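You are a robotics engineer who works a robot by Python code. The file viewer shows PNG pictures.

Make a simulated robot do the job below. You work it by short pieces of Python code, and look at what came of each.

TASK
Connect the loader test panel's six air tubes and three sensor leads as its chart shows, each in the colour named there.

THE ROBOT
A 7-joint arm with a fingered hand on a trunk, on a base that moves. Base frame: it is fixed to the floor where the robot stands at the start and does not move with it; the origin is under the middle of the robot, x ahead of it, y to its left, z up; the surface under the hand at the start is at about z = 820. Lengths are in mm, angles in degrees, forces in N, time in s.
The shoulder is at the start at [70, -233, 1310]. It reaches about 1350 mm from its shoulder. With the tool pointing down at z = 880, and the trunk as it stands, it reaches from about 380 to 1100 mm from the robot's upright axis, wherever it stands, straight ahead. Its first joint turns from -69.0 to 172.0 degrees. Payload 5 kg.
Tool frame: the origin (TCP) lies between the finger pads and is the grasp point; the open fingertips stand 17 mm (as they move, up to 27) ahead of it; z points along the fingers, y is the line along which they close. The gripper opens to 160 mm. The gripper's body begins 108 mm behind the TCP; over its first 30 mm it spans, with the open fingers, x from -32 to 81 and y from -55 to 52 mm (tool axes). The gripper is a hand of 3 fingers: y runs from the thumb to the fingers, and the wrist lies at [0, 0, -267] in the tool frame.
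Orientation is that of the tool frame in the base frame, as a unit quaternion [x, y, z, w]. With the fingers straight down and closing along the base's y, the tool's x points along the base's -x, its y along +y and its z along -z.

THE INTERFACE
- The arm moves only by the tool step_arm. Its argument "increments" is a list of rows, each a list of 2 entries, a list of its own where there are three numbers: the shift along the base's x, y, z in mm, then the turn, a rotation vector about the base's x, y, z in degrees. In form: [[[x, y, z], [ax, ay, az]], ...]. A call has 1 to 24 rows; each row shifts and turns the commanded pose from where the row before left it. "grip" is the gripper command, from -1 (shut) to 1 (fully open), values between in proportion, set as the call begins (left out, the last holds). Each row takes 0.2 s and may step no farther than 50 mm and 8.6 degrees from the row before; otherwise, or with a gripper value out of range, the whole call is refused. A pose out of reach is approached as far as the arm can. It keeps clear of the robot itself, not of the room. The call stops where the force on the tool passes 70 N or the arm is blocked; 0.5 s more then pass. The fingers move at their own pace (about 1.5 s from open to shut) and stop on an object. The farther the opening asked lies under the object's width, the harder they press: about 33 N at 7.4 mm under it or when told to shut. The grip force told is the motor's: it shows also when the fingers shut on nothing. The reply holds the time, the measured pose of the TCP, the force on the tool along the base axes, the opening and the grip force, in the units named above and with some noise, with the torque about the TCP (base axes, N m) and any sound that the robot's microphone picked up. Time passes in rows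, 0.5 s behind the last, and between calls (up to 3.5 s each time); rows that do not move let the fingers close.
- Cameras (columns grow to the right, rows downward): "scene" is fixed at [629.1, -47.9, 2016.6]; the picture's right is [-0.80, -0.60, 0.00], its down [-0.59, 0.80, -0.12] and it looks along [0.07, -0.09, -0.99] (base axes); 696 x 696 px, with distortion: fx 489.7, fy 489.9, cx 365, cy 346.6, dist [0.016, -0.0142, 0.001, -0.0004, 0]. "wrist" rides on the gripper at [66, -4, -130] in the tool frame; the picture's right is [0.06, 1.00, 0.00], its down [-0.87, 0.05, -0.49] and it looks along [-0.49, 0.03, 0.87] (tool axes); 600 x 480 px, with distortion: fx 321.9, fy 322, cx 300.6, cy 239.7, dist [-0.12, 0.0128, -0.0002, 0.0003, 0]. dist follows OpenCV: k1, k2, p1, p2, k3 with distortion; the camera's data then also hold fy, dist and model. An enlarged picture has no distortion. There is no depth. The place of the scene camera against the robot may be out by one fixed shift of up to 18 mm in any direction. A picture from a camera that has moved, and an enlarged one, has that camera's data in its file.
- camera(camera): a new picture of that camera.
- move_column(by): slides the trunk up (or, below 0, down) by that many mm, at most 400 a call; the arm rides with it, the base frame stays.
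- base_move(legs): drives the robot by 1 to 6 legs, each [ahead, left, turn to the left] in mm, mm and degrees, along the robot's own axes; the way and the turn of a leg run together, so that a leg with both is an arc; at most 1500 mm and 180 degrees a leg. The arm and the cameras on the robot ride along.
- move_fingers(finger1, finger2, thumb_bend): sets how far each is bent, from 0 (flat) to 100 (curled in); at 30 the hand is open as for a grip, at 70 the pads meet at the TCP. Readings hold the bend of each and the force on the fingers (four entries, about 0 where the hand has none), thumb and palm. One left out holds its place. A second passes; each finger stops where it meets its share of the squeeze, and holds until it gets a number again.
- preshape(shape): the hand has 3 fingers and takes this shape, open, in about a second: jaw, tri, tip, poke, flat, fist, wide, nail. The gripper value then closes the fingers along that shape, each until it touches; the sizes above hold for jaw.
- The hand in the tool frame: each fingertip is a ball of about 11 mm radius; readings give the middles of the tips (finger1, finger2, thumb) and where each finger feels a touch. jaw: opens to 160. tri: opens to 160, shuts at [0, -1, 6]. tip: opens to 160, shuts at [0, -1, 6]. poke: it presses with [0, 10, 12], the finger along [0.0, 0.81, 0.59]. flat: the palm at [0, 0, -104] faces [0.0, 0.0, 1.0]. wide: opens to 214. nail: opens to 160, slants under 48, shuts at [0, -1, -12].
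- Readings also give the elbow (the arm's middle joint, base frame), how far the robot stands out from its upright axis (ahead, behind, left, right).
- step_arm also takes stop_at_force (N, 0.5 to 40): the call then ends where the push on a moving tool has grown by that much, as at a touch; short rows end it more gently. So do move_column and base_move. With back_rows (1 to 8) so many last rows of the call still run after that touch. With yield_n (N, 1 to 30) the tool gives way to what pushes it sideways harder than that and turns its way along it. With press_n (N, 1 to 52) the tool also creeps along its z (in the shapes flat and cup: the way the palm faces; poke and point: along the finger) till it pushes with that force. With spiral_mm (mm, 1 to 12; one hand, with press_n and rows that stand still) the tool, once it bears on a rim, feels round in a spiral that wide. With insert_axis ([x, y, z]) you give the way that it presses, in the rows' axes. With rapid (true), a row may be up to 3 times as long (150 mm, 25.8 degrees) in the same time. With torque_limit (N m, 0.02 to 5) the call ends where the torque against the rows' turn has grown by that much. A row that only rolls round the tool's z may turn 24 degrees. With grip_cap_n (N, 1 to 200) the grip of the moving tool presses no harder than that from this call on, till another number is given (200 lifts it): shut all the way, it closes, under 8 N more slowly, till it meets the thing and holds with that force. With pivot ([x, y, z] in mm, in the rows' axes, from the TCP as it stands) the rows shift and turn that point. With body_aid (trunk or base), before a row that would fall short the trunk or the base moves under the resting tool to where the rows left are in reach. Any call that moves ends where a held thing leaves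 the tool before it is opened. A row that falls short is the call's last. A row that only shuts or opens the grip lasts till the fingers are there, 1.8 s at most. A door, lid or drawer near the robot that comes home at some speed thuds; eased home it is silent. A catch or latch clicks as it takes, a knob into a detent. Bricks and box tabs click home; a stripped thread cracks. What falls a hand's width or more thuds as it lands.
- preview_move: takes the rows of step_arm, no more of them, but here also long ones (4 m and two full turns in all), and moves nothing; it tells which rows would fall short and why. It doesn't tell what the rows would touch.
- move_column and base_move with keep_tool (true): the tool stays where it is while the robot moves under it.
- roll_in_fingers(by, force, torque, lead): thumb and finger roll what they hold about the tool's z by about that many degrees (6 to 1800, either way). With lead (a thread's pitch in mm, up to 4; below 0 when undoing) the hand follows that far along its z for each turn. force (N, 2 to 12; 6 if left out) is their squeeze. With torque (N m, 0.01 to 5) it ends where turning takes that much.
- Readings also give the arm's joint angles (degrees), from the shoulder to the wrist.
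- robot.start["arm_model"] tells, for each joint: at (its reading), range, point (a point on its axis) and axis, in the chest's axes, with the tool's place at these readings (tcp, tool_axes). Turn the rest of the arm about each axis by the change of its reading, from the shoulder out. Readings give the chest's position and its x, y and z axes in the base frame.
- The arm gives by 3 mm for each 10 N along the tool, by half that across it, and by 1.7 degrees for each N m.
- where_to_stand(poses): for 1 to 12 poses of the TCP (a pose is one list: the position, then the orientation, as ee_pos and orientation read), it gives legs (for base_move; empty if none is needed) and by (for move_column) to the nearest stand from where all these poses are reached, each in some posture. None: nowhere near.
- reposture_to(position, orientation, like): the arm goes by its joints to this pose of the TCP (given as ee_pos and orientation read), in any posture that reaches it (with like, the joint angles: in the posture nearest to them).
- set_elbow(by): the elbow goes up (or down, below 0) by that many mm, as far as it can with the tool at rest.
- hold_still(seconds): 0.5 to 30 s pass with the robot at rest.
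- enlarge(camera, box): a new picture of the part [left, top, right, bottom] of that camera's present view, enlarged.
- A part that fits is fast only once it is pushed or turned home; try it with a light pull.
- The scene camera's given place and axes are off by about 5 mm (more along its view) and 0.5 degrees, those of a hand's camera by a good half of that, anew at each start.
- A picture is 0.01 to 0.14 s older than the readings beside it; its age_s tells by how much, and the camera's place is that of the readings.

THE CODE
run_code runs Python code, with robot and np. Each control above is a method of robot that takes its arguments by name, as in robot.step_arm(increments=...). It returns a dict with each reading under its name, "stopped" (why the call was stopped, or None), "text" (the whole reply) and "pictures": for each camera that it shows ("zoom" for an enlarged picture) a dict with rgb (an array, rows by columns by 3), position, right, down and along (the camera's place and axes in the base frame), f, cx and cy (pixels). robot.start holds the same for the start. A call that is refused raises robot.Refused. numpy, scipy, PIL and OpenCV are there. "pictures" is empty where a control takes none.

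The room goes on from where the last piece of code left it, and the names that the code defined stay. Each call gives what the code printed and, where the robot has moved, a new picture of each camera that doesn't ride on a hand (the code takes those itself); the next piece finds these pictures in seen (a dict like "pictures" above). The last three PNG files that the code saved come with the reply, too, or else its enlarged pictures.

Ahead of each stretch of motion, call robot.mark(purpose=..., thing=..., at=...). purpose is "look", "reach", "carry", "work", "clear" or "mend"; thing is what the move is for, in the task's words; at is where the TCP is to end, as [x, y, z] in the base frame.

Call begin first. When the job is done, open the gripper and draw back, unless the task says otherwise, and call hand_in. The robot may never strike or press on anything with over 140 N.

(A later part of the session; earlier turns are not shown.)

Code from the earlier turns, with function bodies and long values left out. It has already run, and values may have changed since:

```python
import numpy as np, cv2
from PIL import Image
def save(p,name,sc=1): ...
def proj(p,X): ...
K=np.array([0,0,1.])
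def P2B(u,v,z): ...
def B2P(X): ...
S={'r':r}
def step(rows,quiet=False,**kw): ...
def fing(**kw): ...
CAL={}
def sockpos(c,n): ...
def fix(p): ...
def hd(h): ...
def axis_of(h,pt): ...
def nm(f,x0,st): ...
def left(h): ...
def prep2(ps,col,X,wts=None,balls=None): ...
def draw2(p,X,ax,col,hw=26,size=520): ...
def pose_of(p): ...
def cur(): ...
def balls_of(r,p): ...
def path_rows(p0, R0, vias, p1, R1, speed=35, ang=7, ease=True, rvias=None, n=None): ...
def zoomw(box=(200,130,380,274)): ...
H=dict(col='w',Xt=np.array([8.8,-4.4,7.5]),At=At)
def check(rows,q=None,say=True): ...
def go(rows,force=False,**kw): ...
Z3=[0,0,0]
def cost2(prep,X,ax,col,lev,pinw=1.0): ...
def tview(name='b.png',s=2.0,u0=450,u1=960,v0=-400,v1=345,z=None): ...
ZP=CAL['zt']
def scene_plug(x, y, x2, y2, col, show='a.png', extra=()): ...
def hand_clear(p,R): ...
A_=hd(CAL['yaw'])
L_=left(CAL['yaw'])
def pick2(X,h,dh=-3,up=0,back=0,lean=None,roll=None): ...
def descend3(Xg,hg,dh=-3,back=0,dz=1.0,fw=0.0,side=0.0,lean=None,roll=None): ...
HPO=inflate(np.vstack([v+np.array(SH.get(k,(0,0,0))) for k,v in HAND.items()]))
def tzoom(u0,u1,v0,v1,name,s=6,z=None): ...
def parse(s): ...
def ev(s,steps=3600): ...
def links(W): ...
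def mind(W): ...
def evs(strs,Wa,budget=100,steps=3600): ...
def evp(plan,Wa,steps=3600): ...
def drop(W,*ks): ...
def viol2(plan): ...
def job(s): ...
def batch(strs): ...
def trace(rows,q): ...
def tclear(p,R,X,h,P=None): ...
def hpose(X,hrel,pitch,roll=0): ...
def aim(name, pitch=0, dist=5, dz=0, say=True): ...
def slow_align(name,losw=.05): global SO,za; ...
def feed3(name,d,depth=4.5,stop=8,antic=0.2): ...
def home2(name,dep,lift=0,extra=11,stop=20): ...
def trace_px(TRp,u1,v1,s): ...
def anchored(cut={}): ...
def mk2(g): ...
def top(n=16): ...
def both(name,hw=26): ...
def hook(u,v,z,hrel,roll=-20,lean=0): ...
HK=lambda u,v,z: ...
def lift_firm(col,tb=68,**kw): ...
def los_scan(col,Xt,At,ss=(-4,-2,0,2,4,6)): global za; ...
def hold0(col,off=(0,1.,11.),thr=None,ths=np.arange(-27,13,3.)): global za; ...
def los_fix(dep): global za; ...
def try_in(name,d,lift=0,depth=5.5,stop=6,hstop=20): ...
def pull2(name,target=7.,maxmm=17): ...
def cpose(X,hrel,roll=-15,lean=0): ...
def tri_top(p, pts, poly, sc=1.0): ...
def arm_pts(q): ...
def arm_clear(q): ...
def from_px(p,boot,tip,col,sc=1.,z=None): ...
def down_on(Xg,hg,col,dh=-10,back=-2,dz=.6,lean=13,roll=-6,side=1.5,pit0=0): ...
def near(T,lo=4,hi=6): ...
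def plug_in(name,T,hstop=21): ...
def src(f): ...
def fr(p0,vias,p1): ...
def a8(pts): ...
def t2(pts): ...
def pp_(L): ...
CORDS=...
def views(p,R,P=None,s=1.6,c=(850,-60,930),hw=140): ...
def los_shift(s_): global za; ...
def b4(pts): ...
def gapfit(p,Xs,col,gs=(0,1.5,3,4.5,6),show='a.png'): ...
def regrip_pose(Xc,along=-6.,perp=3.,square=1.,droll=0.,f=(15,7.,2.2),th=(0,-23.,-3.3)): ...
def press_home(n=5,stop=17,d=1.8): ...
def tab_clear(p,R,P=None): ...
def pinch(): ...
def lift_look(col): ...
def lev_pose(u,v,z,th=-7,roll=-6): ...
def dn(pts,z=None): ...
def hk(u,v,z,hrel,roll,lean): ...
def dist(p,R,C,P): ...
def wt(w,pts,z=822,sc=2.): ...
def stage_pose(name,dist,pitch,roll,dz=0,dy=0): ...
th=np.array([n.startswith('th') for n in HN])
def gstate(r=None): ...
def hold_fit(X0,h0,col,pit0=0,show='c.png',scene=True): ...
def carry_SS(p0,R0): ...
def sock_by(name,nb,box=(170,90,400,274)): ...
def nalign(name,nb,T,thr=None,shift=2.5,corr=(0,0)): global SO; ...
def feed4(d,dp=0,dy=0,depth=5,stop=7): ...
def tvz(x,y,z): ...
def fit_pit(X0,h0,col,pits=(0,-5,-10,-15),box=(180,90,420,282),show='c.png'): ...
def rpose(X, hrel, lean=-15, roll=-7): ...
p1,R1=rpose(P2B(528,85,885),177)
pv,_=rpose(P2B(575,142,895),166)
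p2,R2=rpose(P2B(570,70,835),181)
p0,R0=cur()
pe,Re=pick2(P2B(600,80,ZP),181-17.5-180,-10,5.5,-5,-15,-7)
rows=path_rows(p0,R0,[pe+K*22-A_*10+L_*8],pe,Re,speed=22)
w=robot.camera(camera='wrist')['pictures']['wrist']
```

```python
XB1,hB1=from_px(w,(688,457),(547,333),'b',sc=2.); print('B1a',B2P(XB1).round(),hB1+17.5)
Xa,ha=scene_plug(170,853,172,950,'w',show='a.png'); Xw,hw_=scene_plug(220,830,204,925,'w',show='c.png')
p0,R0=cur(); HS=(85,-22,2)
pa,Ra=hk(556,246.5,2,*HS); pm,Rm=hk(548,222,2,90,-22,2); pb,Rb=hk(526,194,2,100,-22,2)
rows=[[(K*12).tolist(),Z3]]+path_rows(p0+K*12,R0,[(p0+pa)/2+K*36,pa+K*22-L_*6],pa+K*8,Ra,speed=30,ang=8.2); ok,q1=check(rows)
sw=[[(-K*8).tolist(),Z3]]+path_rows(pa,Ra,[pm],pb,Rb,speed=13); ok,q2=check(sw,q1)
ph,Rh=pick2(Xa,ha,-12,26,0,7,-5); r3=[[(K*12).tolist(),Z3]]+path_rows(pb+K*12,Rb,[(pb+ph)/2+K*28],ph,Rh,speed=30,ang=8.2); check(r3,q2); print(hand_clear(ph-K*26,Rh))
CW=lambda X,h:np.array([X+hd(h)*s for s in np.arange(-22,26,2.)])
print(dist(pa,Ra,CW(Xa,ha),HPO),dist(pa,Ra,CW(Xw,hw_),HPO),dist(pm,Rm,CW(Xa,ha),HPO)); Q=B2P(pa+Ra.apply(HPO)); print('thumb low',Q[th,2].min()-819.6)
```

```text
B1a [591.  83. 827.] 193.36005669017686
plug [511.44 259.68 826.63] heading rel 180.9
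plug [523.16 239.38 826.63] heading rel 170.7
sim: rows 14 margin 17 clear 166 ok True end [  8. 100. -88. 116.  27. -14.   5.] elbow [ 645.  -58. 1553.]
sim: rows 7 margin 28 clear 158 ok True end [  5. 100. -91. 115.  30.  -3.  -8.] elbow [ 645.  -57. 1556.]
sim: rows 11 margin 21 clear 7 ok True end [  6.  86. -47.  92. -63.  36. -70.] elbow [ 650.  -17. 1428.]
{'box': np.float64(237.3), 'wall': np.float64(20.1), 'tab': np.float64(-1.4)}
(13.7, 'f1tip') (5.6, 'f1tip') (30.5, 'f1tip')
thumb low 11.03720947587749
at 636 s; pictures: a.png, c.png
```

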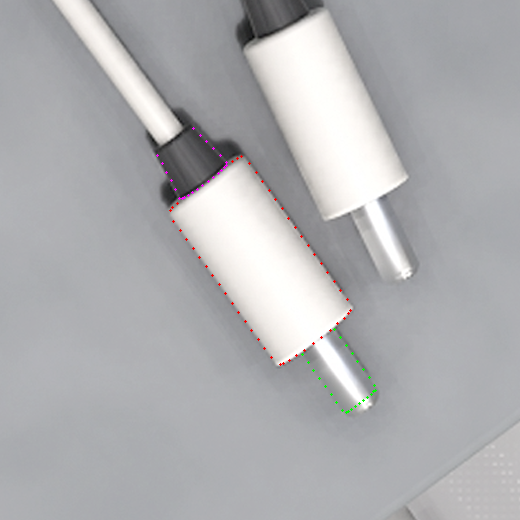

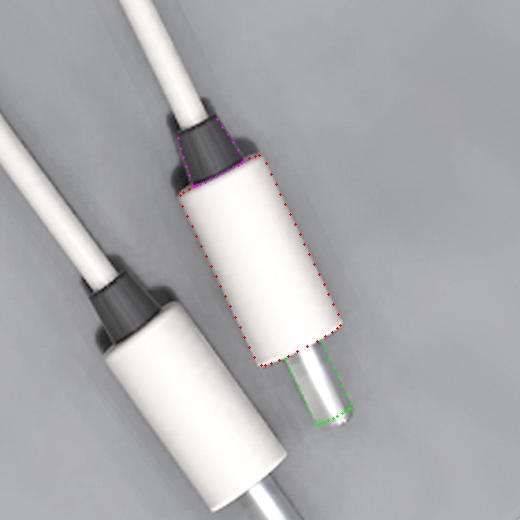

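```python
for dhd,dv,dh,lean,roll in((0,0,-17,7,-6.5),(0,0,-20,7,-7),(-10,-2,-13,9,-6),(-16,-4,-12,9,-6),(-22,-6,-12,9,-6)):
    ph,Rh=pick2(Xa+L_*dv,ha+dhd,dh,26,0,lean,roll); r3=[[(K*12).tolist(),Z3]]+path_rows(pb+K*12,Rb,[(pb+ph)/2+K*28],ph,Rh,speed=30,ang=8.2)+[[(-K*26).tolist(),Z3]]; print(dhd,dh,hand_clear(ph-K*26,Rh)['wall']); check(r3,q2)
```

```text
0 -17 27.8
sim: rows 12 margin 28 clear 37 ok True end [  4.  86. -50.  92. -52.  37. -64.] elbow [ 650.  -22. 1433.]
0 -20 31.7
sim: rows 11 margin 28 clear 55 ok True end [  4.  88. -52.  93. -46.  38. -60.] elbow [ 651.  -25. 1448.]
-10 -13 37.1
sim: rows 11 margin 28 clear 67 ok True end [  4.  88. -54.  92. -43.  41. -57.] elbow [ 651.  -26. 1450.]
-16 -12 45.6
sim: rows 10 margin 28 clear 91 ok True end [  3.  90. -57.  94. -33.  42. -49.] elbow [ 652.  -30. 1469.]
-22 -12 55.8
sim: rows 10 margin 28 clear 111 ok True end [  3.  92. -62.  96. -22.  41. -40.] elbow [ 652.  -34. 1486.]
at 636 s; pictures: none, as the robot has not moved
```

```python
pa,Ra=hk(558,247.5,2,*HS)
rows=[[(K*12).tolist(),Z3]]+path_rows(p0+K*12,R0,[(p0+pa)/2+K*36,pa+K*22-L_*6],pa+K*10,Ra,speed=30,ang=8.2)
robot.mark(purpose='reach',thing='white tube plug lying against its twin',at=pa.round().tolist())
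r=go(rows)
w=robot.camera(camera='wrist')['pictures']['wrist']; save(w,'a.png',2)
tzoom(480,640,150,320,'b.png',s=5); t,R=cur(); print(B2P(t+R.apply(np.array(r['fingertips']))).round(1))
```

```text
sim: rows 14 margin 17 clear 168 ok True end [  8. 100. -88. 116.  26. -14.   5.] elbow [ 645.  -58. 1555.]
t 639.0 P [582.71 250.62 852.8 ] F(uvz) [ 0.82 -0.27 -0.5 ] M [0.02, 0.01, 0.04] open 30.5 gf 0.2 J [6.5, 99.9, -86.4, 116.6, 26.7, -14.4, 4.8] stop: None
[[557.6 248.1 840.8]
 [607.1 223.2 899.8]
 [600.8 242.2 850.6]]
at 639 s; pictures: scene, a.png, b.png
```

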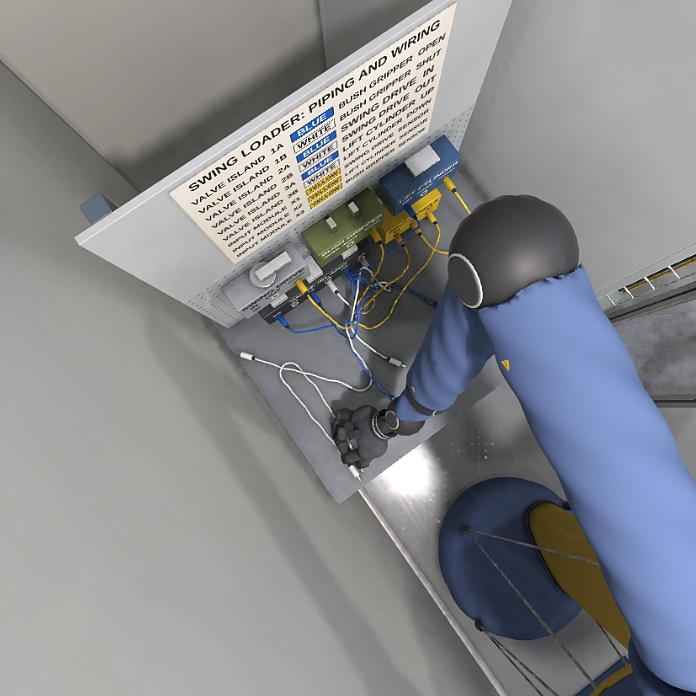

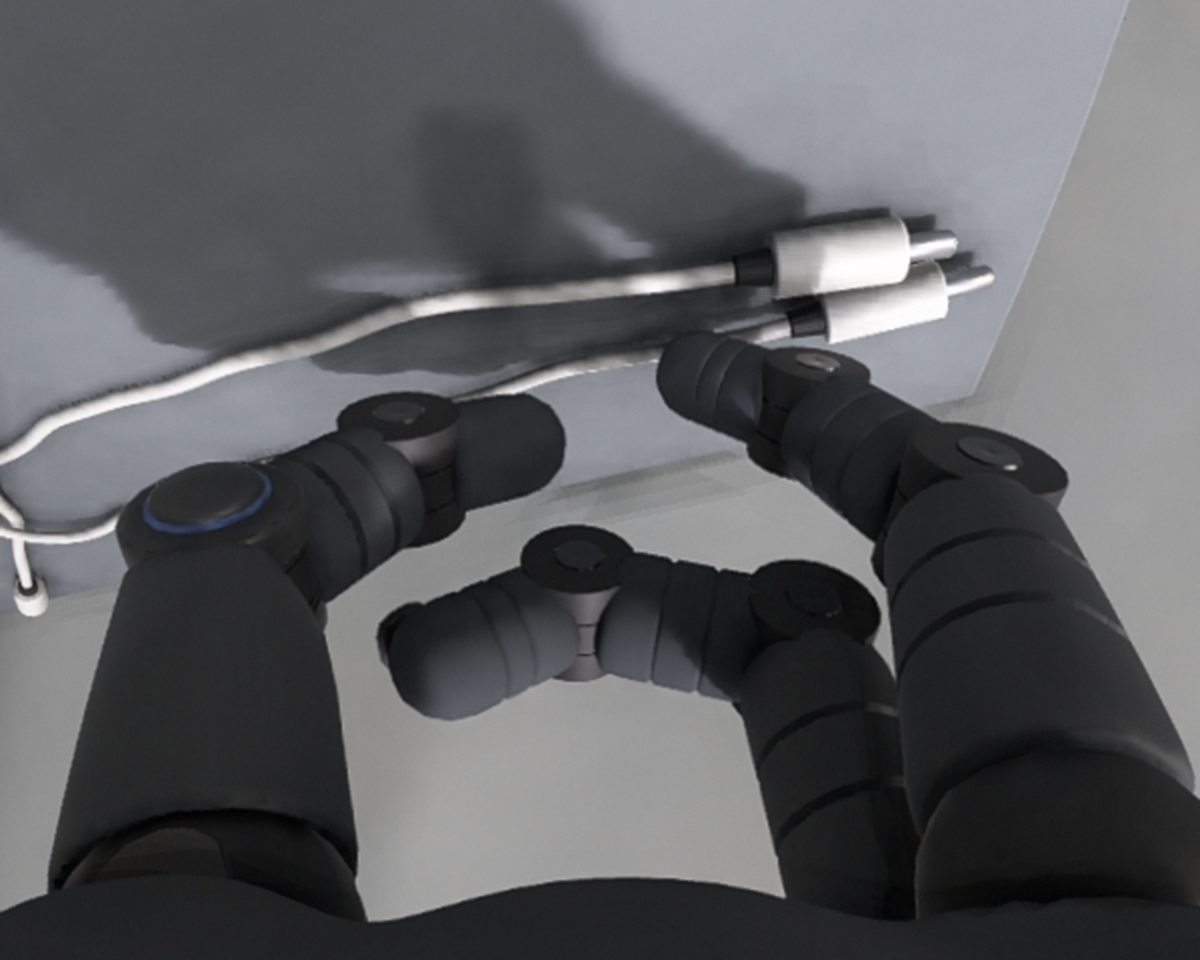

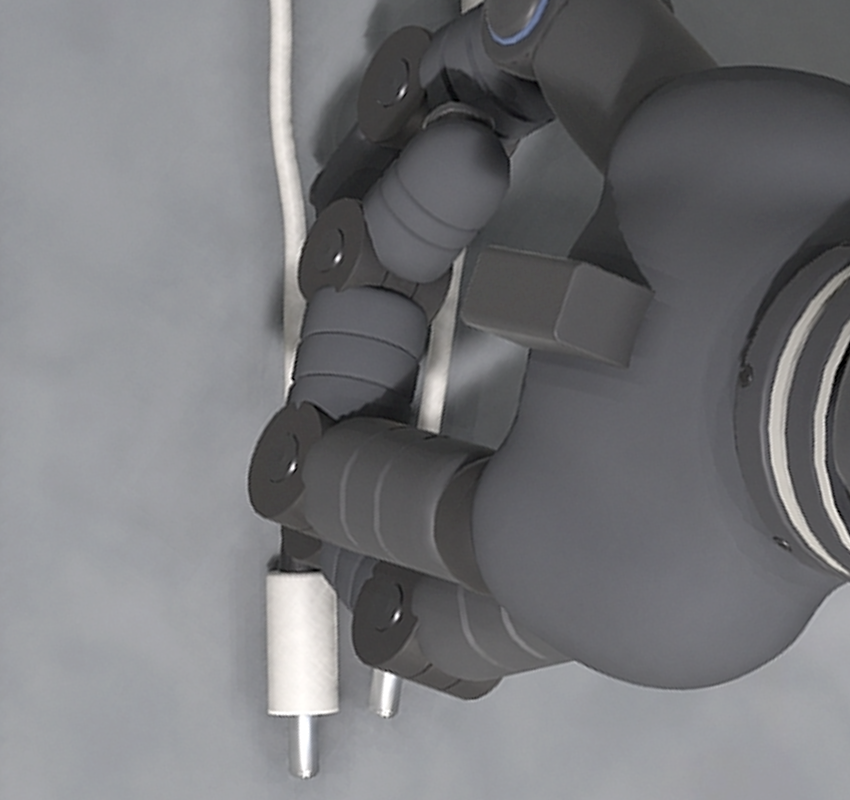

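```python
t,R=cur(); sw=[[(pa-t-K*.3).tolist(),np.degrees((Ra*R.inv()).as_rotvec()).tolist()]]+path_rows(pa,Ra,[pm],pb,Rb,speed=14)
robot.mark(purpose='work',thing='white tube plug lying against its twin',at=pb.round().tolist())
r=go(sw); print(r['finger forces'])
w=robot.camera(camera='wrist')['pictures']['wrist']; save(w,'a.png',2)
tzoom(470,700,120,330,'b.png',s=4)
```

```text
sim: rows 7 margin 28 clear 159 ok True end [  3. 100. -90. 115.  31.  -4.  -8.] elbow [ 647.  -54. 1557.]
t 640.9 P [550.06 199.86 844.6 ] F(uvz) [ 0.81 -0.9   1.8 ] M [-0.06, 0.08, -0.01] open 31.9 gf 1.2 J [2.9, 100.4, -89.3, 115.3, 30.4, -3.9, -7.9] stop: None
[2.4, 0.0, 0.1, 0.0, 0.0, 0.1]
at 641 s; pictures: scene, a.png, b.png
```

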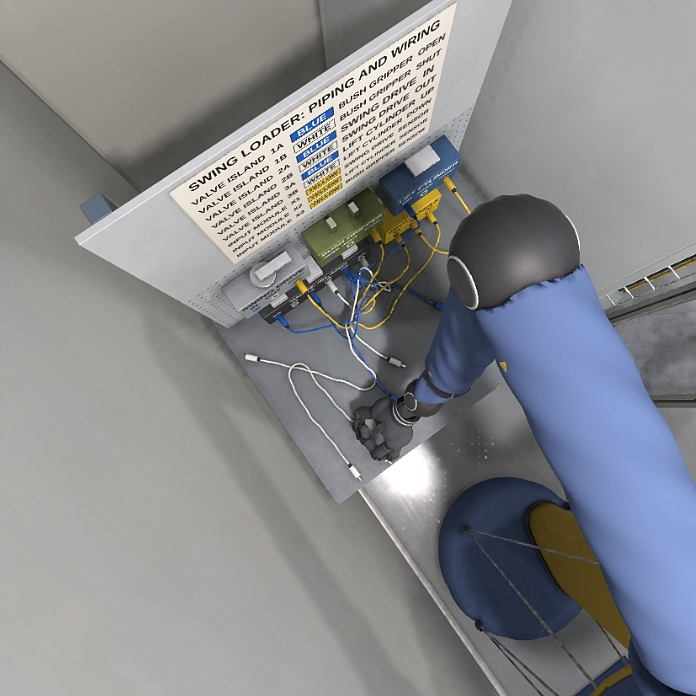

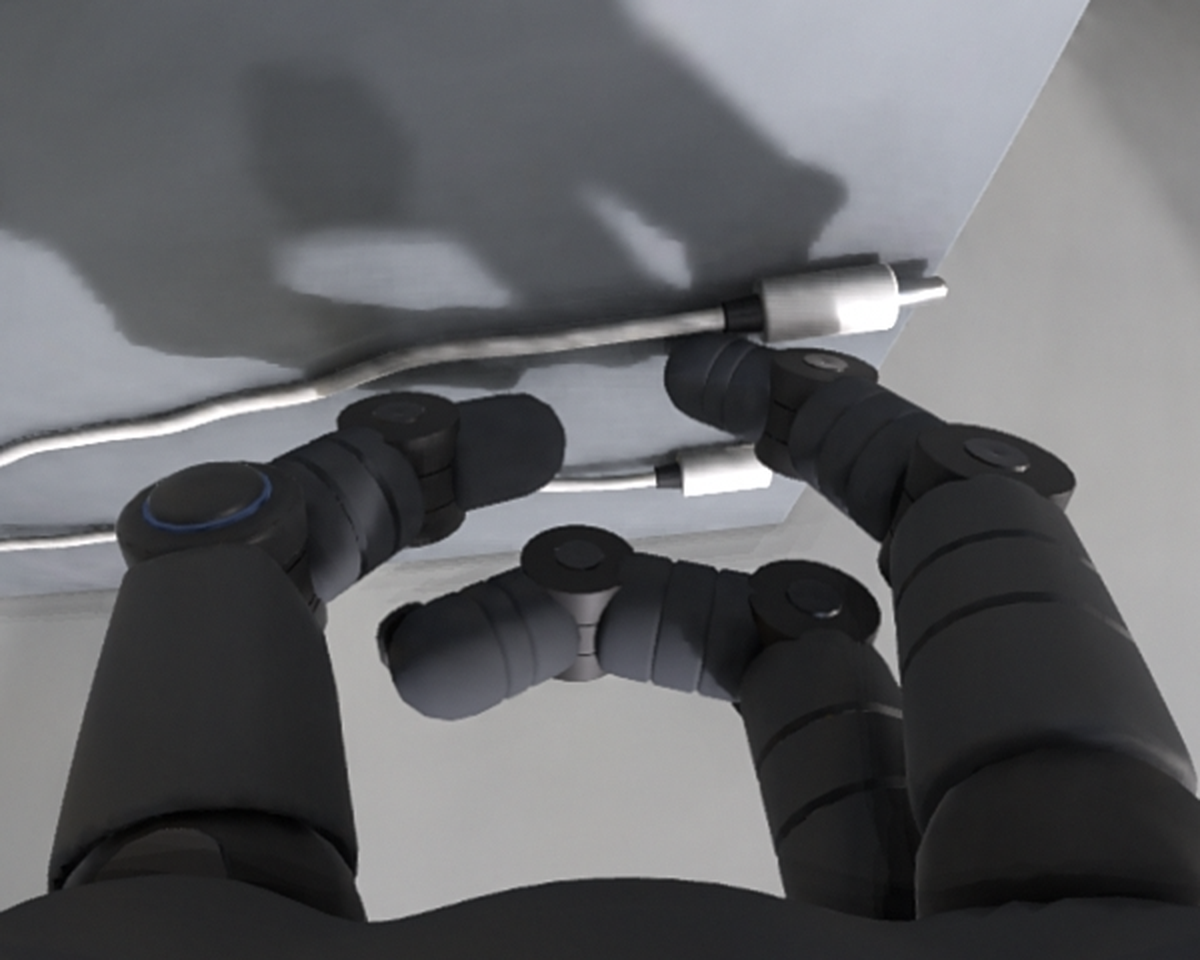

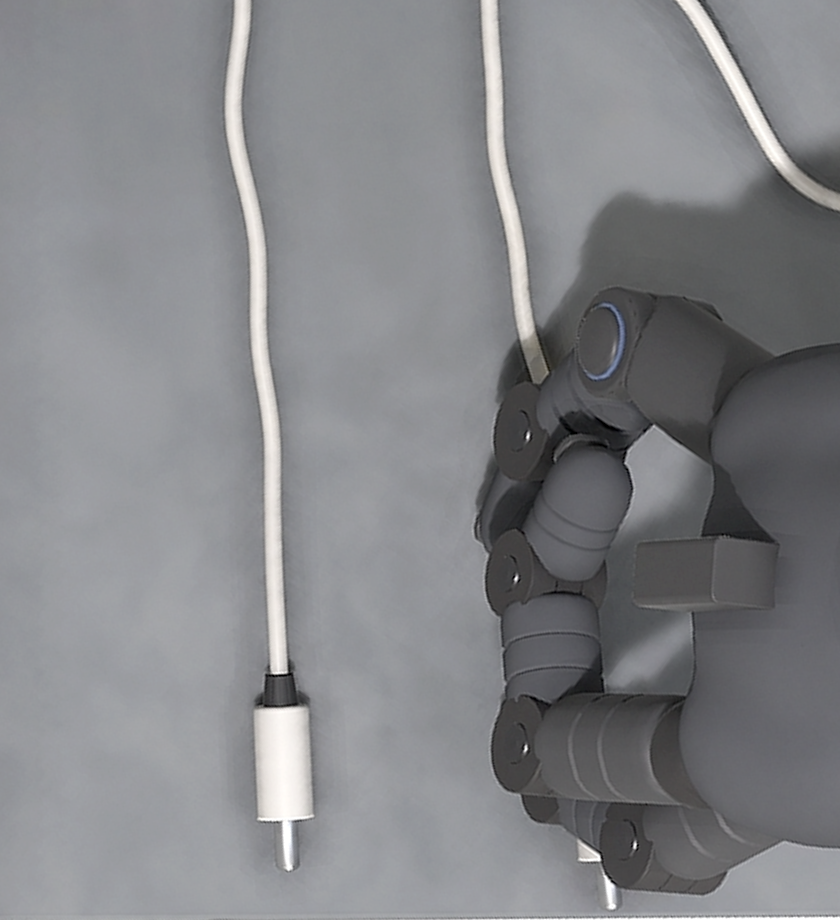

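```python
r=step([[(A_*12-L_*1.5).tolist(),Z3],[(A_*13-L_*1.5).tolist(),Z3],[(K*7+A_*2).tolist(),Z3],[(K*9).tolist(),Z3]]); 
t,R=cur(); ph,Rh=pick2(Xa,ha,-17,26,0,9,-6); r3=path_rows(t,R,[(t+ph)/2+K*16],ph,Rh,speed=30,ang=8.2)
robot.mark(purpose='reach',thing='white tube plug for 1B',at=(ph-K*26).round().tolist())
check(r3+[[(-K*26).tolist(),Z3]]); r=go(r3)
tview('b.png')
Xg,hg,pg_=fitg(Xa,ha,'w',scene=False,loww=.02)
```

```text
t 642.1 P [576.27 197.53 859.5 ] F(uvz) [-0.85  0.05  0.1 ] M [-0.03, -0.01, 0.01] open 29.7 gf 0.1 J [5.0, 102.5, -90.6, 114.2, 29.6, -1.1, -6.3] stop: None
sim: rows 11 margin 30 clear 37 ok True end [  4.  86. -50.  90. -53.  40. -65.] elbow [ 649.  -20. 1429.]
sim: rows 10 margin 30 clear 39 ok True end [  4.  89. -50.  93. -51.  41. -63.] elbow [ 652.  -23. 1455.]
t 644.7 P [515.2  265.51 864.5 ] F(uvz) [ 0.44 -0.39 -0.1 ] M [0.0, -0.02, -0.01] open 29.4 gf 0.0 J [4.2, 88.9, -50.2, 93.3, -50.6, 40.7, -63.0] stop: None
plug [513.6 255.  827.8] heading rel 171.3 pitch -3.6 cost -0.25
at 645 s; pictures: scene, b.png, a.png
```

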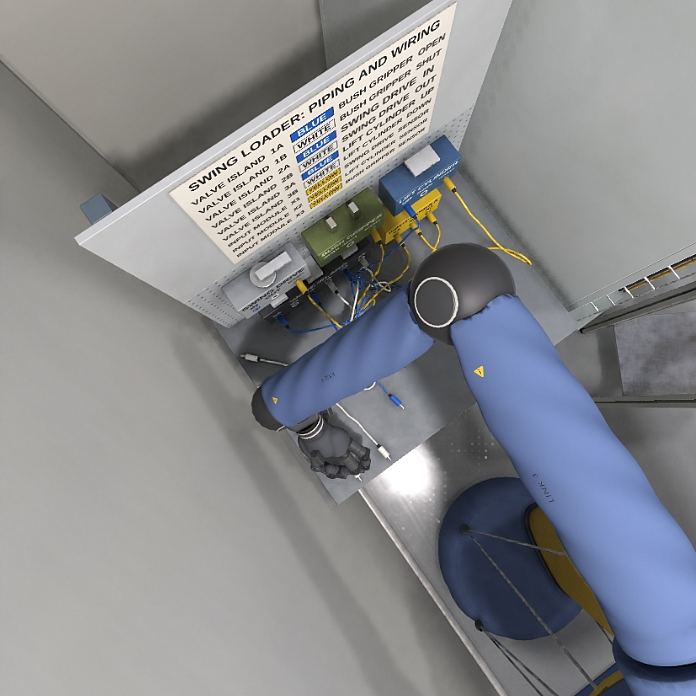

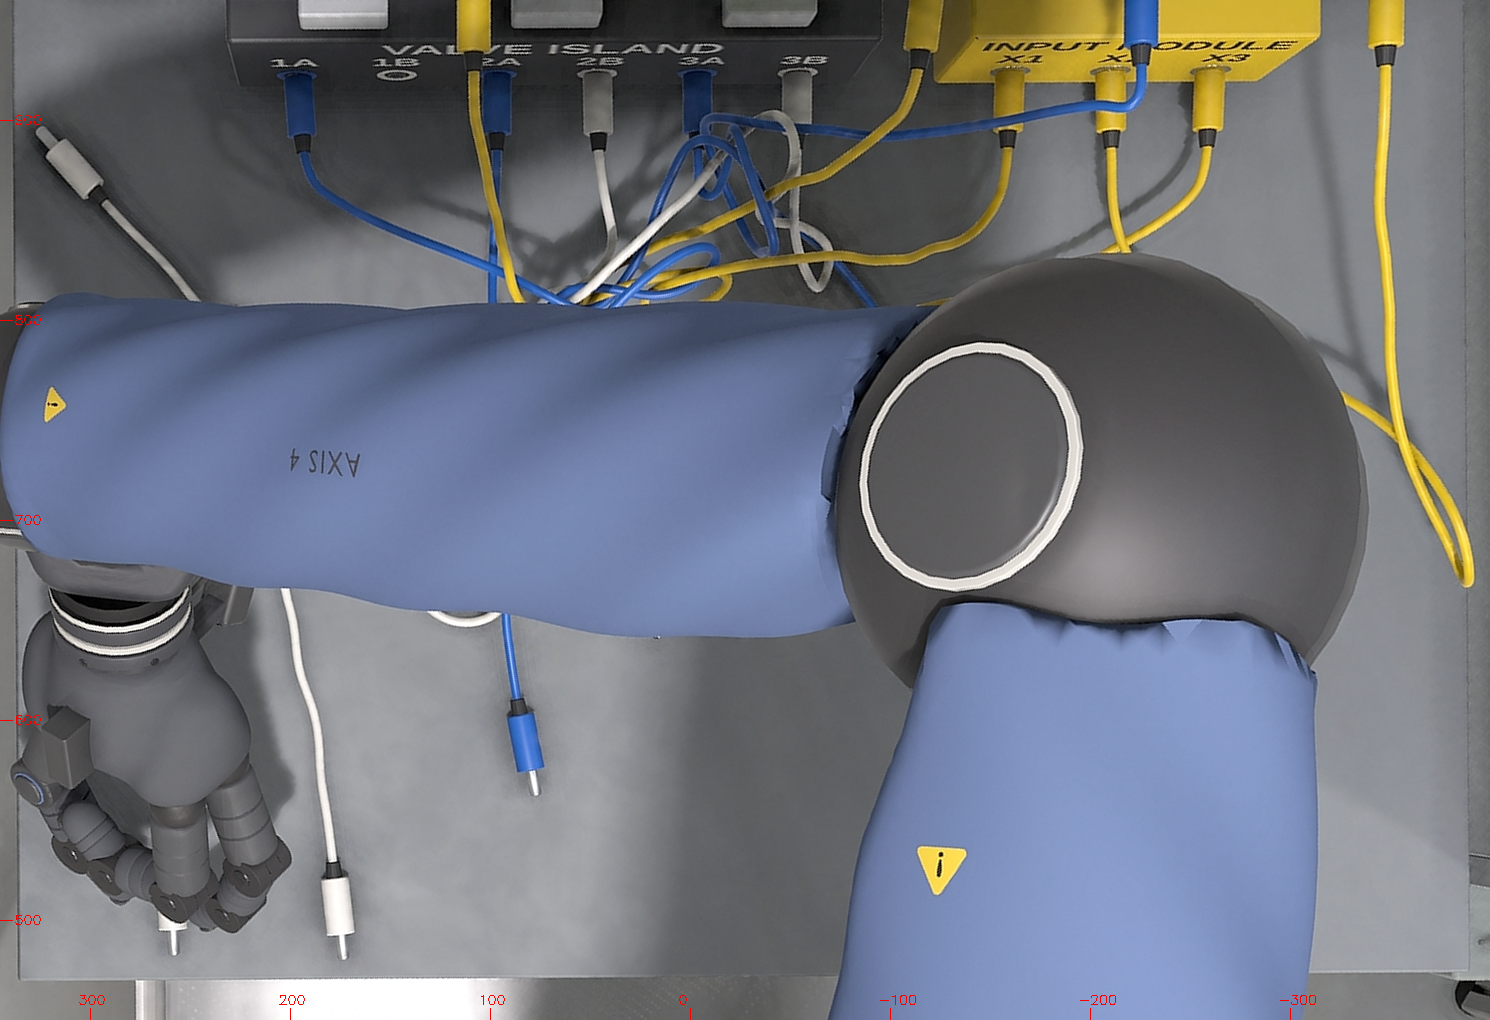

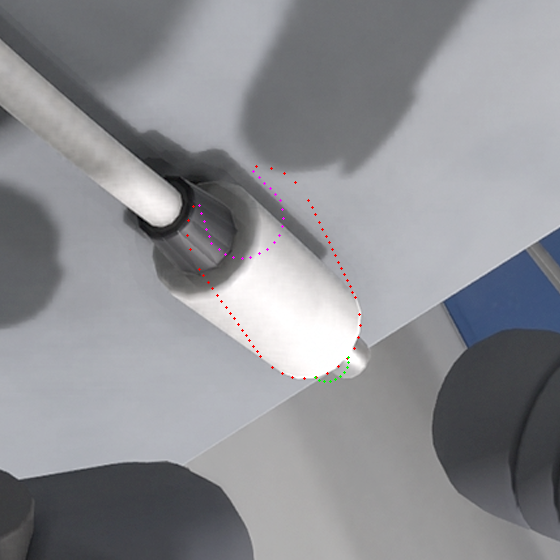

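```python
best=None
for du,dv,dh_ in((-2,-1,1),(-2,-1,4),(0,-2,2),(-4,0,3)):
    X0=Xa+A_*du+L_*dv; q=proj(fix(robot.camera(camera='wrist')['pictures']['wrist']),X0)[0]; x0=int(q[0]-90); y0=int(q[1]-72); zw=zoomw((x0,y0,x0+180,y0+144)); f_=fix(zw); pr_=prep2([f_],'w',X0,balls=[balls_of(S['r'],zw)])
    cf_=lambda x,lev:cost2(pr_,np.array([x[0],x[1],ZP]),axis_of(x[2],0),'w',lev,.5); x=[X0[0],X0[1],ha+dh_]
    for lev in (1,2): x=nm(lambda x:cf_(x,lev),x,[1,1,2])
    print(round(cf_(x,2),3),B2P([x[0],x[1],ZP]).round(1),round(x[2]+17.5,1))
    if best is None or cf_(x,2)<best[0]: best=(cf_(x,2),x,f_)
x=best[1]; Xg=np.array([x[0],x[1],ZP]); hg=x[2]; Image.fromarray(draw2(best[2],Xg,axis_of(hg,0),'w',hw=34,size=560)).save('a.png')
```

```text
-0.359 [512.8 257.5 826.6] 183.0
-0.356 [512.7 257.5 826.6] 183.0
-0.364 [512.7 257.5 826.6] 183.0
-0.361 [512.8 257.5 826.6] 182.9
at 645 s; pictures: a.png
```

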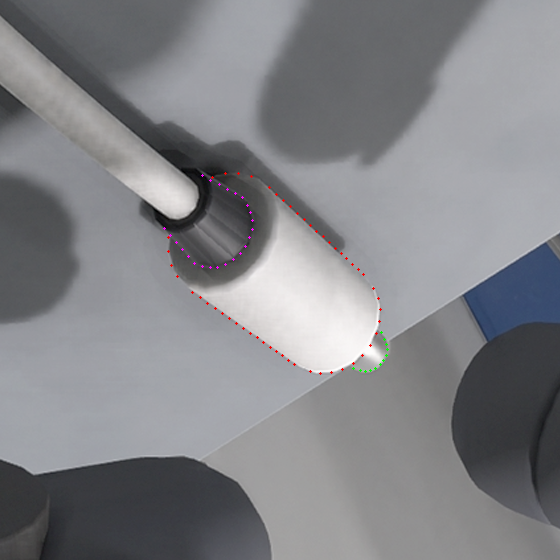

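```python
def fit_tab(X0,h0,col,starts=((0,0,0),(-2,0,-4),(2,0,-8),(0,2,4),(0,-2,0)),pit=0,show='a.png'):
    q=proj(fix(robot.camera(camera='wrist')['pictures']['wrist']),X0)[0]; x0=int(np.clip(q[0]-90,0,420)); y0=int(np.clip(q[1]-72,0,336)); zw=zoomw((x0,y0,x0+180,y0+144)); f_=fix(zw); pr_=prep2([f_],col,X0,balls=[balls_of(S['r'],zw)]); res=[]
    z=ZP+14*np.sin(np.radians(abs(pit)))
    cf_=lambda x,lev:cost2(pr_,np.array([x[0],x[1],z]),axis_of(x[2],pit),col,lev,.5)
    for a,b,dh_ in starts:
        x=[*(X0+hd(h0)*a+left(h0)*b)[:2],h0+dh_]
        for lev in (1,2): x=nm(lambda x:cf_(x,lev),x,[1,1,2])
        res.append((cf_(x,2),tuple(x)))
    c,x=min(res); X=np.array([x[0],x[1],z]); t,R=pose_of(zw); ft=t+R.apply(np.array(S['r']['fingertips']))[[0,2]]-X
    print('plug',B2P(X).round(1),'heading',round(x[2]+17.5,1),'cost',round(c,2),'balls F,T (along,left,up)',np.round([ft@hd(x[2]),ft@left(x[2]),ft[:,2]],1).T.tolist())
    Image.fromarray(draw2(f_,X,axis_of(x[2],pit),col,hw=34,size=560)).save(show); return X,x[2]
r=descend3(Xg+left(hg)*2.0,hg,dh=-18,back=0,dz=1.2,lean=9,roll=-6)
r=step([[(left(hg-10)*4.5-K*.3).tolist(),Z3]]); print(r['finger forces'])
Xg2,hg2=fit_tab(Xg+left(hg)*1.5,hg-4,'w')
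```

```text
sim: rows 3 margin 30 clear 36 ok True end [  5.  86. -50.  91. -54.  39. -66.] elbow [ 651.  -19. 1431.]
t 646.4 P [514.91 259.45 839.3 ] F(uvz) [-0.63  0.01 -0.3 ] M [-0.02, -0.01, 0.0] open 28.1 gf 0.1 J [4.8, 85.9, -50.2, 90.4, -54.1, 39.4, -67.2] stop: None
vs plan along,left,z [ 1.   0.6 -0.6] ff [0.0, 0.0, 0.0, 0.0, 0.0, 0.1] []
t 647.1 P [514.99 256.53 839.3 ] F(uvz) [0.48 0.47 1.6 ] M [0.02, -0.06, -0.01] open 28.9 gf 1.1 J [4.4, 86.3, -50.4, 90.8, -53.2, 39.5, -66.9] stop: None
[0.0, 0.0, 0.0, 0.0, 1.9, 0.0]
plug [508.9 252.9 826.6] heading 182.4 cost -0.23 balls F,T (along,left,up) [[-0.8, 22.7, 6.5], [-15.5, -18.7, 4.8]]
at 647 s; pictures: scene, a.png
```

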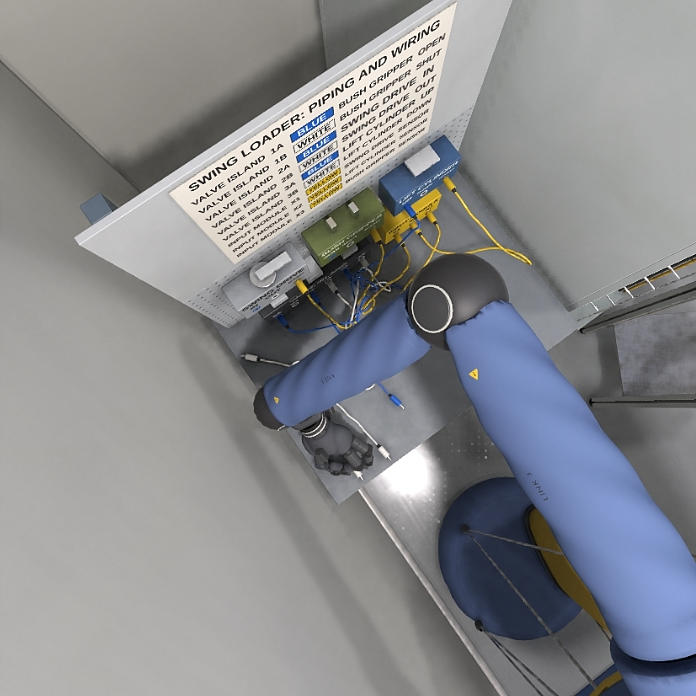

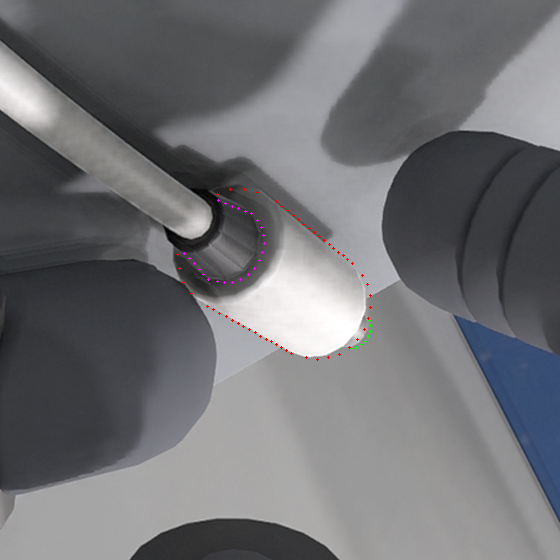

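```python
X,h_,p_=fitg(Xg2-hd(hg2)*1.5,hg2,'w',scene=True,loww=.01,wide=False,show='a.png')
t,R=cur(); ft=t+R.apply(np.array(S['r']['fingertips']))[[0,2]]-X; print(np.round([ft@hd(h_),ft@left(h_),ft[:,2]],1).T, R.inv().apply(X-t))
```

```text
plug [507.5 253.9 827.1] heading rel 180.9 pitch -0.6 cost -0.57
[[ -3.   24.    6.8]
 [-16.6 -17.8   5. ]] [ 3.35 -1.07 12.89]
at 648 s; pictures: a.png
```

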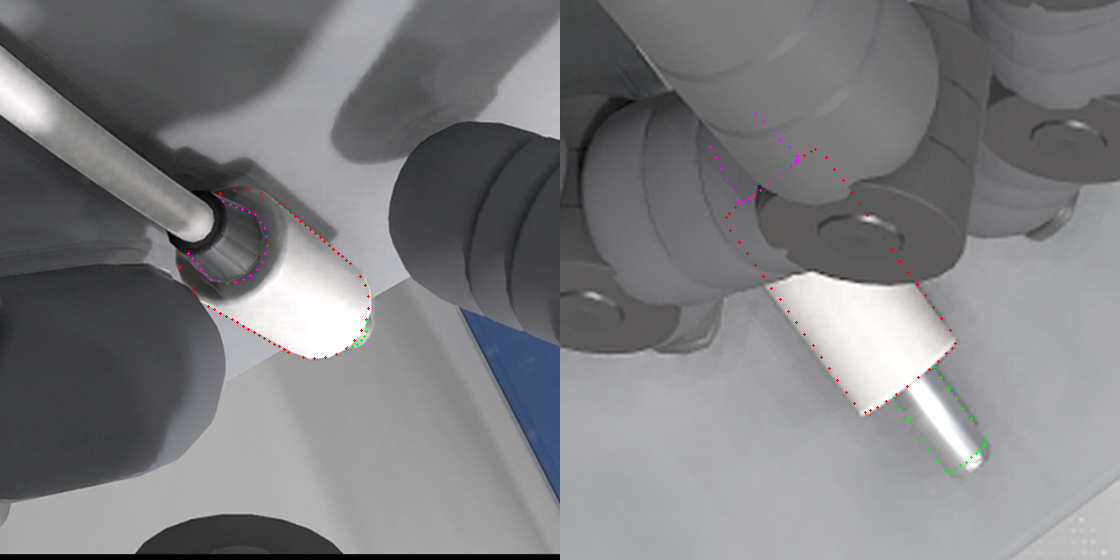

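```python
r=step([[(hd(h_)*2-left(h_)*1.6+K*.3).tolist(),Z3],[(hd(h_)*4.3-K*.3).tolist(),Z3]]); print(r['finger forces'])
X,h_,p_=fitg(X,h_,'w',scene=True,loww=.01,wide=False,show='a.png')
t,R=cur(); ft=t+R.apply(np.array(S['r']['fingertips']))[[0,2]]-X; print(np.round([ft@hd(h_),ft@left(h_),ft[:,2]],1).T, R.inv().apply(X-t))
if -12<ft[1]@hd(h_)<-6:
    r=fing(finger1=75); X,h_,p_=hold_fit(X-left(h_)*3,h_,'w')
```

```text
t 649.2 P [508.12 257.72 839.9 ] F(uvz) [ 1.01 -0.21  0.8 ] M [-0.03, -0.01, 0.02] open 28.9 gf 0.1 J [4.2, 86.4, -50.3, 91.7, -52.7, 39.1, -66.0] stop: None
[0.0, 0.0, 0.1, 0.0, 0.0, 0.1]
plug [507.6 251.9 827.1] heading rel 180.9 pitch -3.6 cost -0.4
[[  3.9  21.    7.7]
 [ -9.7 -19.6   6.9]] [ 9.54 -1.83  8.61]
t 650.5 bend [75.0, 100.0, 59.0] tips [[14.7, 1.3, -1.3], [-15.9, -25.9, -52.9], [-0.3, -23.2, -4.7]] ff [18.6, 0.1, 0.0, 0.1, 14.8, 0.1] gf 16.0 F(uvz) [0.24 0.91 4.4 ] stop None
plug [511.2 262.3 825.6] heading rel 176.9 pitch 0.2 cost -0.48
  hold [  7.61 -11.22   7.66] [-0.62  0.36  0.7 ]
  N 18.6 14.8 tips [14.7  1.3 -1.3] [ -0.3 -23.2  -4.7] dist 28.9 touch [12.4, -5.4, 7.8] [6.5, -17.7, 5.7] apart 13.8 | ahead 7.1 off 7.9
at 650 s; pictures: scene, a.png, c.png
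```

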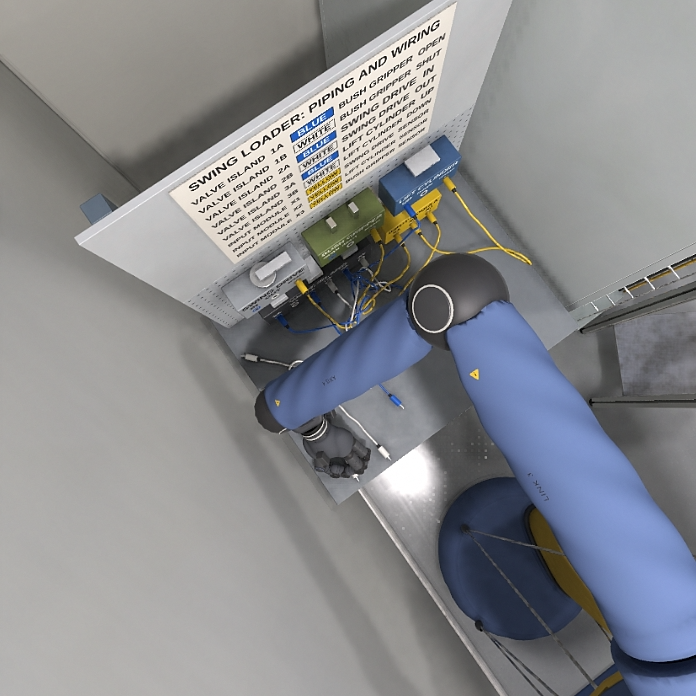

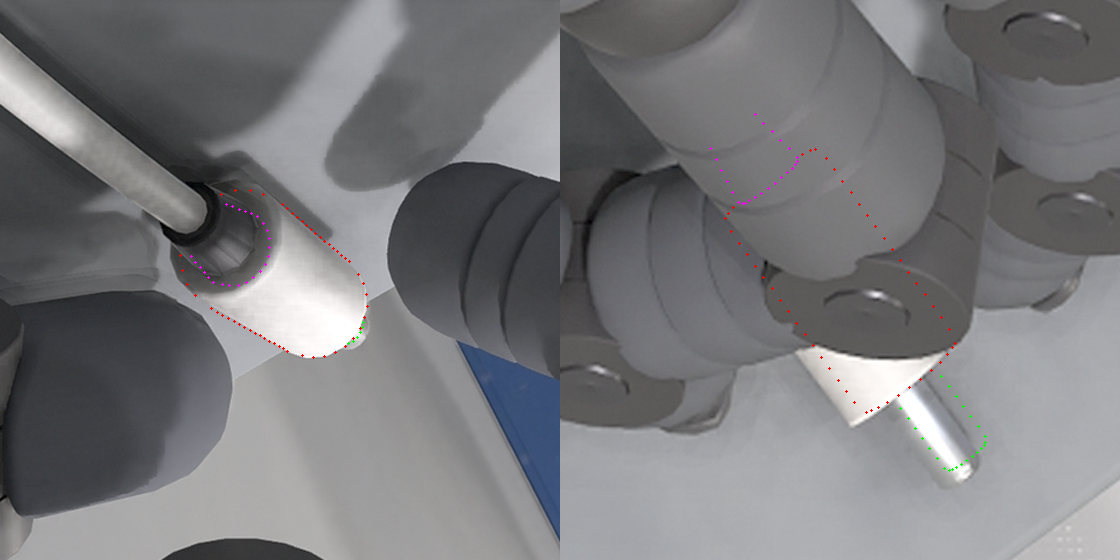

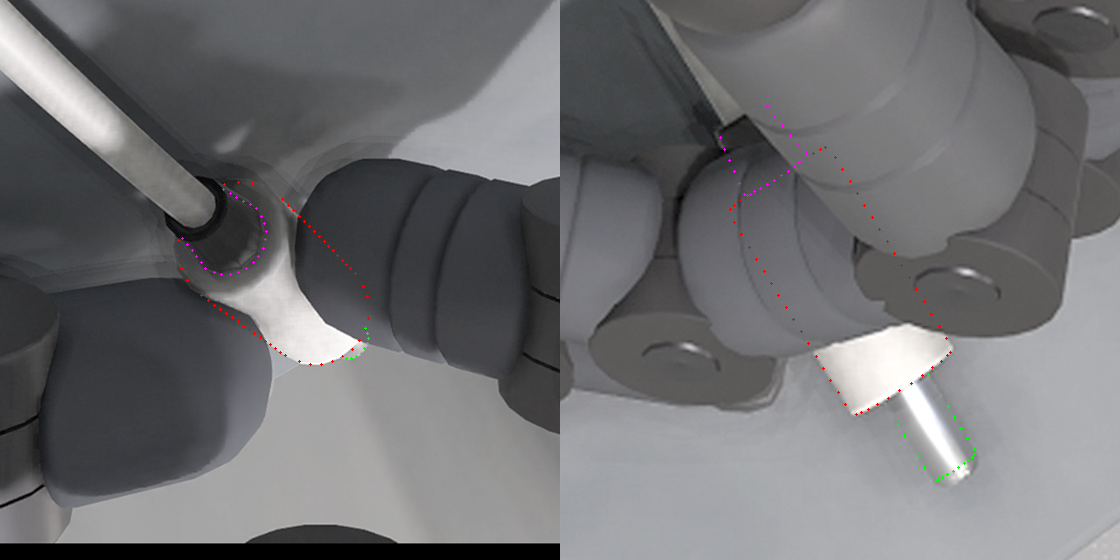

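```python
tview('b.png')
```

```text
at 650 s; pictures: b.png
```

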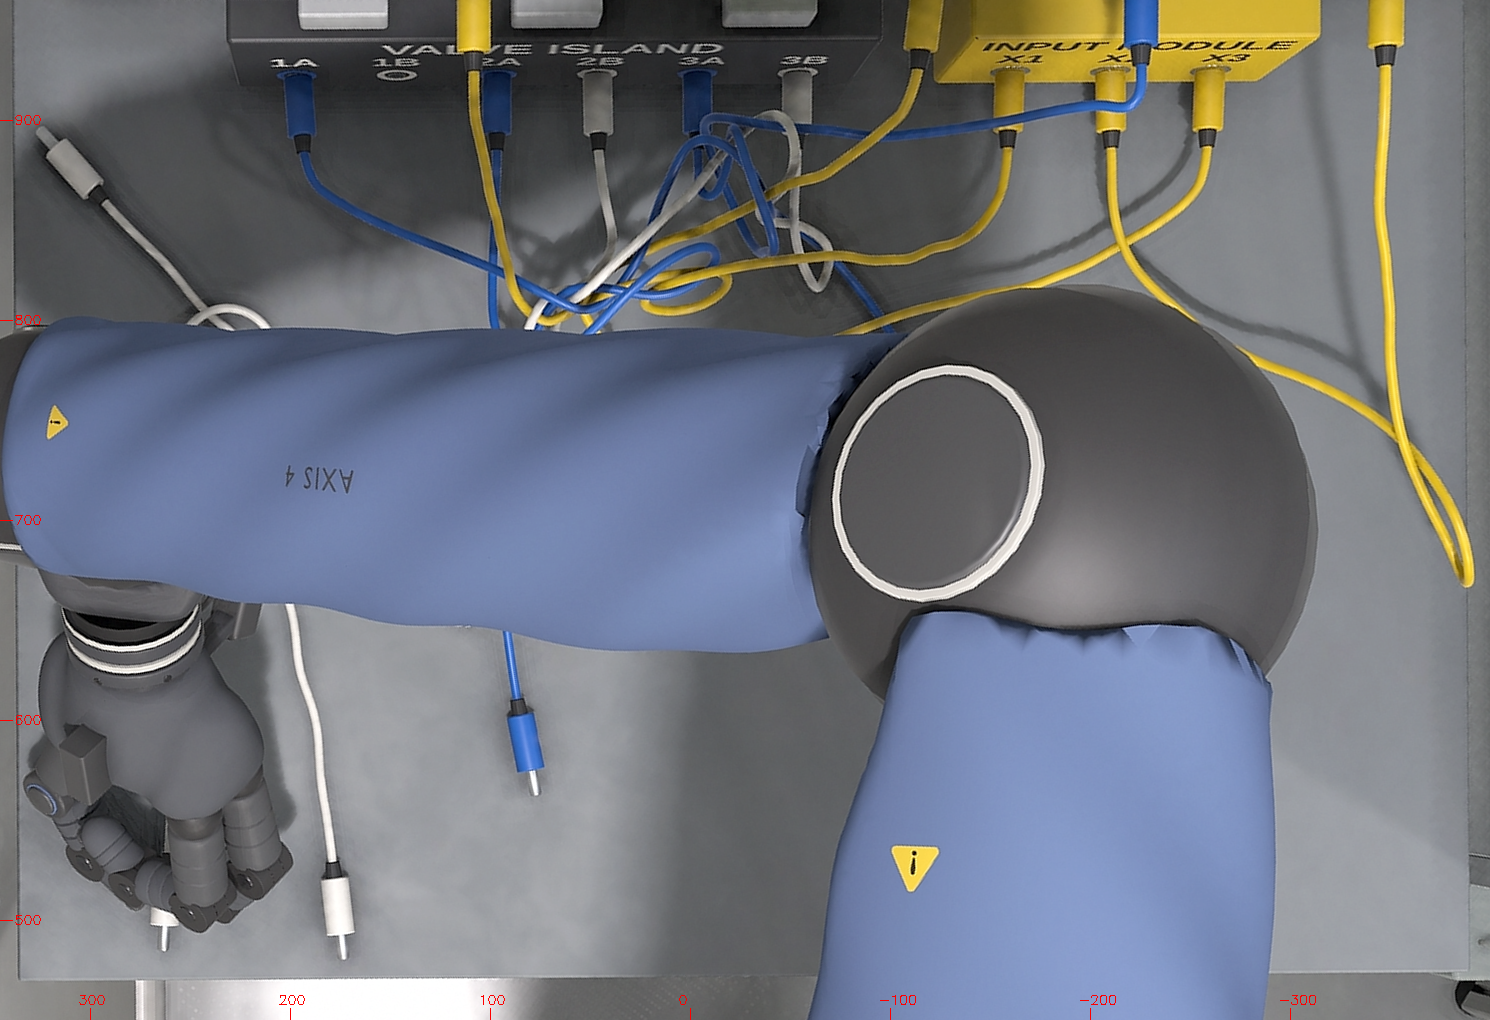

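```python
print(list(CORDS), {k:(B2P(c[0]).round(),B2P(c[-1]).round()) for k,c in CORDS.items()}); print(H); print(S['r']['joints'] if 'joints' in S['r'] else list(S['r']))
```

```text
        g=np.where(k<2,gs+(0.5*gl if col=='y' else 0),gl)
        c=-(T['w'][idx][:,None]*np.sign(g)*np.abs(g)**.6).sum(-1)/60
        return c+(0.004*(th[idx,1]/4)**2)[:,None]+(0.006*(((sh-s00)*mmpx/shift)**2).sum(1))[None]
['LS', 'UP', 'GS', 'W3', 'B2', 'Y2', 'X2', '2B', 'B1', 'SS'] {'LS': (array([ 876., -266., 1024.]), array([ 780., -325.,  880.])), 'UP': (array([ 876., -164., 1024.]), array([900.,  -8., 890.])), 'GS': (array([ 876.,  -76., 1024.]), array([ 876., -244.,  873.])), 'W3': (array([876., -46., 873.]), array([735.,  28., 838.])), 'B2': (array([876., 195., 873.]), array([790., -90., 835.])), 'Y2': (array([826.,  42., 901.]), array([ 876., -148.,  873.])), 'X2': (array([ 876., -196.,  873.]), array([ 770., -290.,  860.])), '2B': (array([876.,  50., 873.]), array([700., 135., 823.])), 'B1': (array([876.,  98., 873.]), array([840.,  85., 850.])), 'SS': (array([ 875.,  114., 1024.]), array([833.,  44., 895.]))}
{'col': 'w', 'Xt': array([  7.61, -11.22,   7.66]), 'At': array([-0.62,  0.36,  0.7 ]), 'X': array([566.43,  96.41, 825.65]), 'ax': array([-0.94,  0.35,  0.  ])}
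['stopped', 'text', 'clock', 'ee_pos', 'orientation', 'contact_force', 'mean force', 'moment', 'opening', 'grip_force', 'shape', 'bend', 'finger forces', 'fingertips', 'touch', 'joint angles', 'elbow', 'trunk travel left (down, up)', 'robot x, y, heading', 'stands out', 'chest position', 'chest axes', 'stops so far', 'pictures']
at 650 s; pictures: none, as the robot has not moved
```

```python
robot.mark(purpose='carry',thing='white air tube plug to valve port 1B',at=(sockpos(CAL,'1B')-A_*30).tolist())
r=step([[(K*4).tolist(),Z3],[(K*5).tolist(),Z3]])
t,R=cur(); X0=t+R.apply(H['Xt']); ax=R.apply(H['At'])
X,h_,p_=hold_fit(X0,np.degrees(np.arctan2(ax[1],ax[0])),'w')
```

```text
t 651.3 P [506.86 258.06 848.6 ] F(uvz) [-0.22  0.04 -0.5 ] M [0.01, 0.0, -0.01] open 12.9 gf 15.4 J [4.1, 87.4, -50.3, 92.7, -52.2, 39.4, -65.4] stop: None
plug [508.  260.1 835. ] heading rel 183.8 pitch -0.4 cost -0.2
  hold [ 6.37 -7.68  8.34] [-0.54  0.45  0.71]
  N 15.0 15.3 tips [15.4  6.9  1.4] [  0.6 -16.7  -3.5] dist 28.3 touch [10.8, -0.1, 7.2] [7.0, -13.0, 7.1] apart 13.4 | ahead 6.3 off 7.7
at 651 s; pictures: scene, c.png
```

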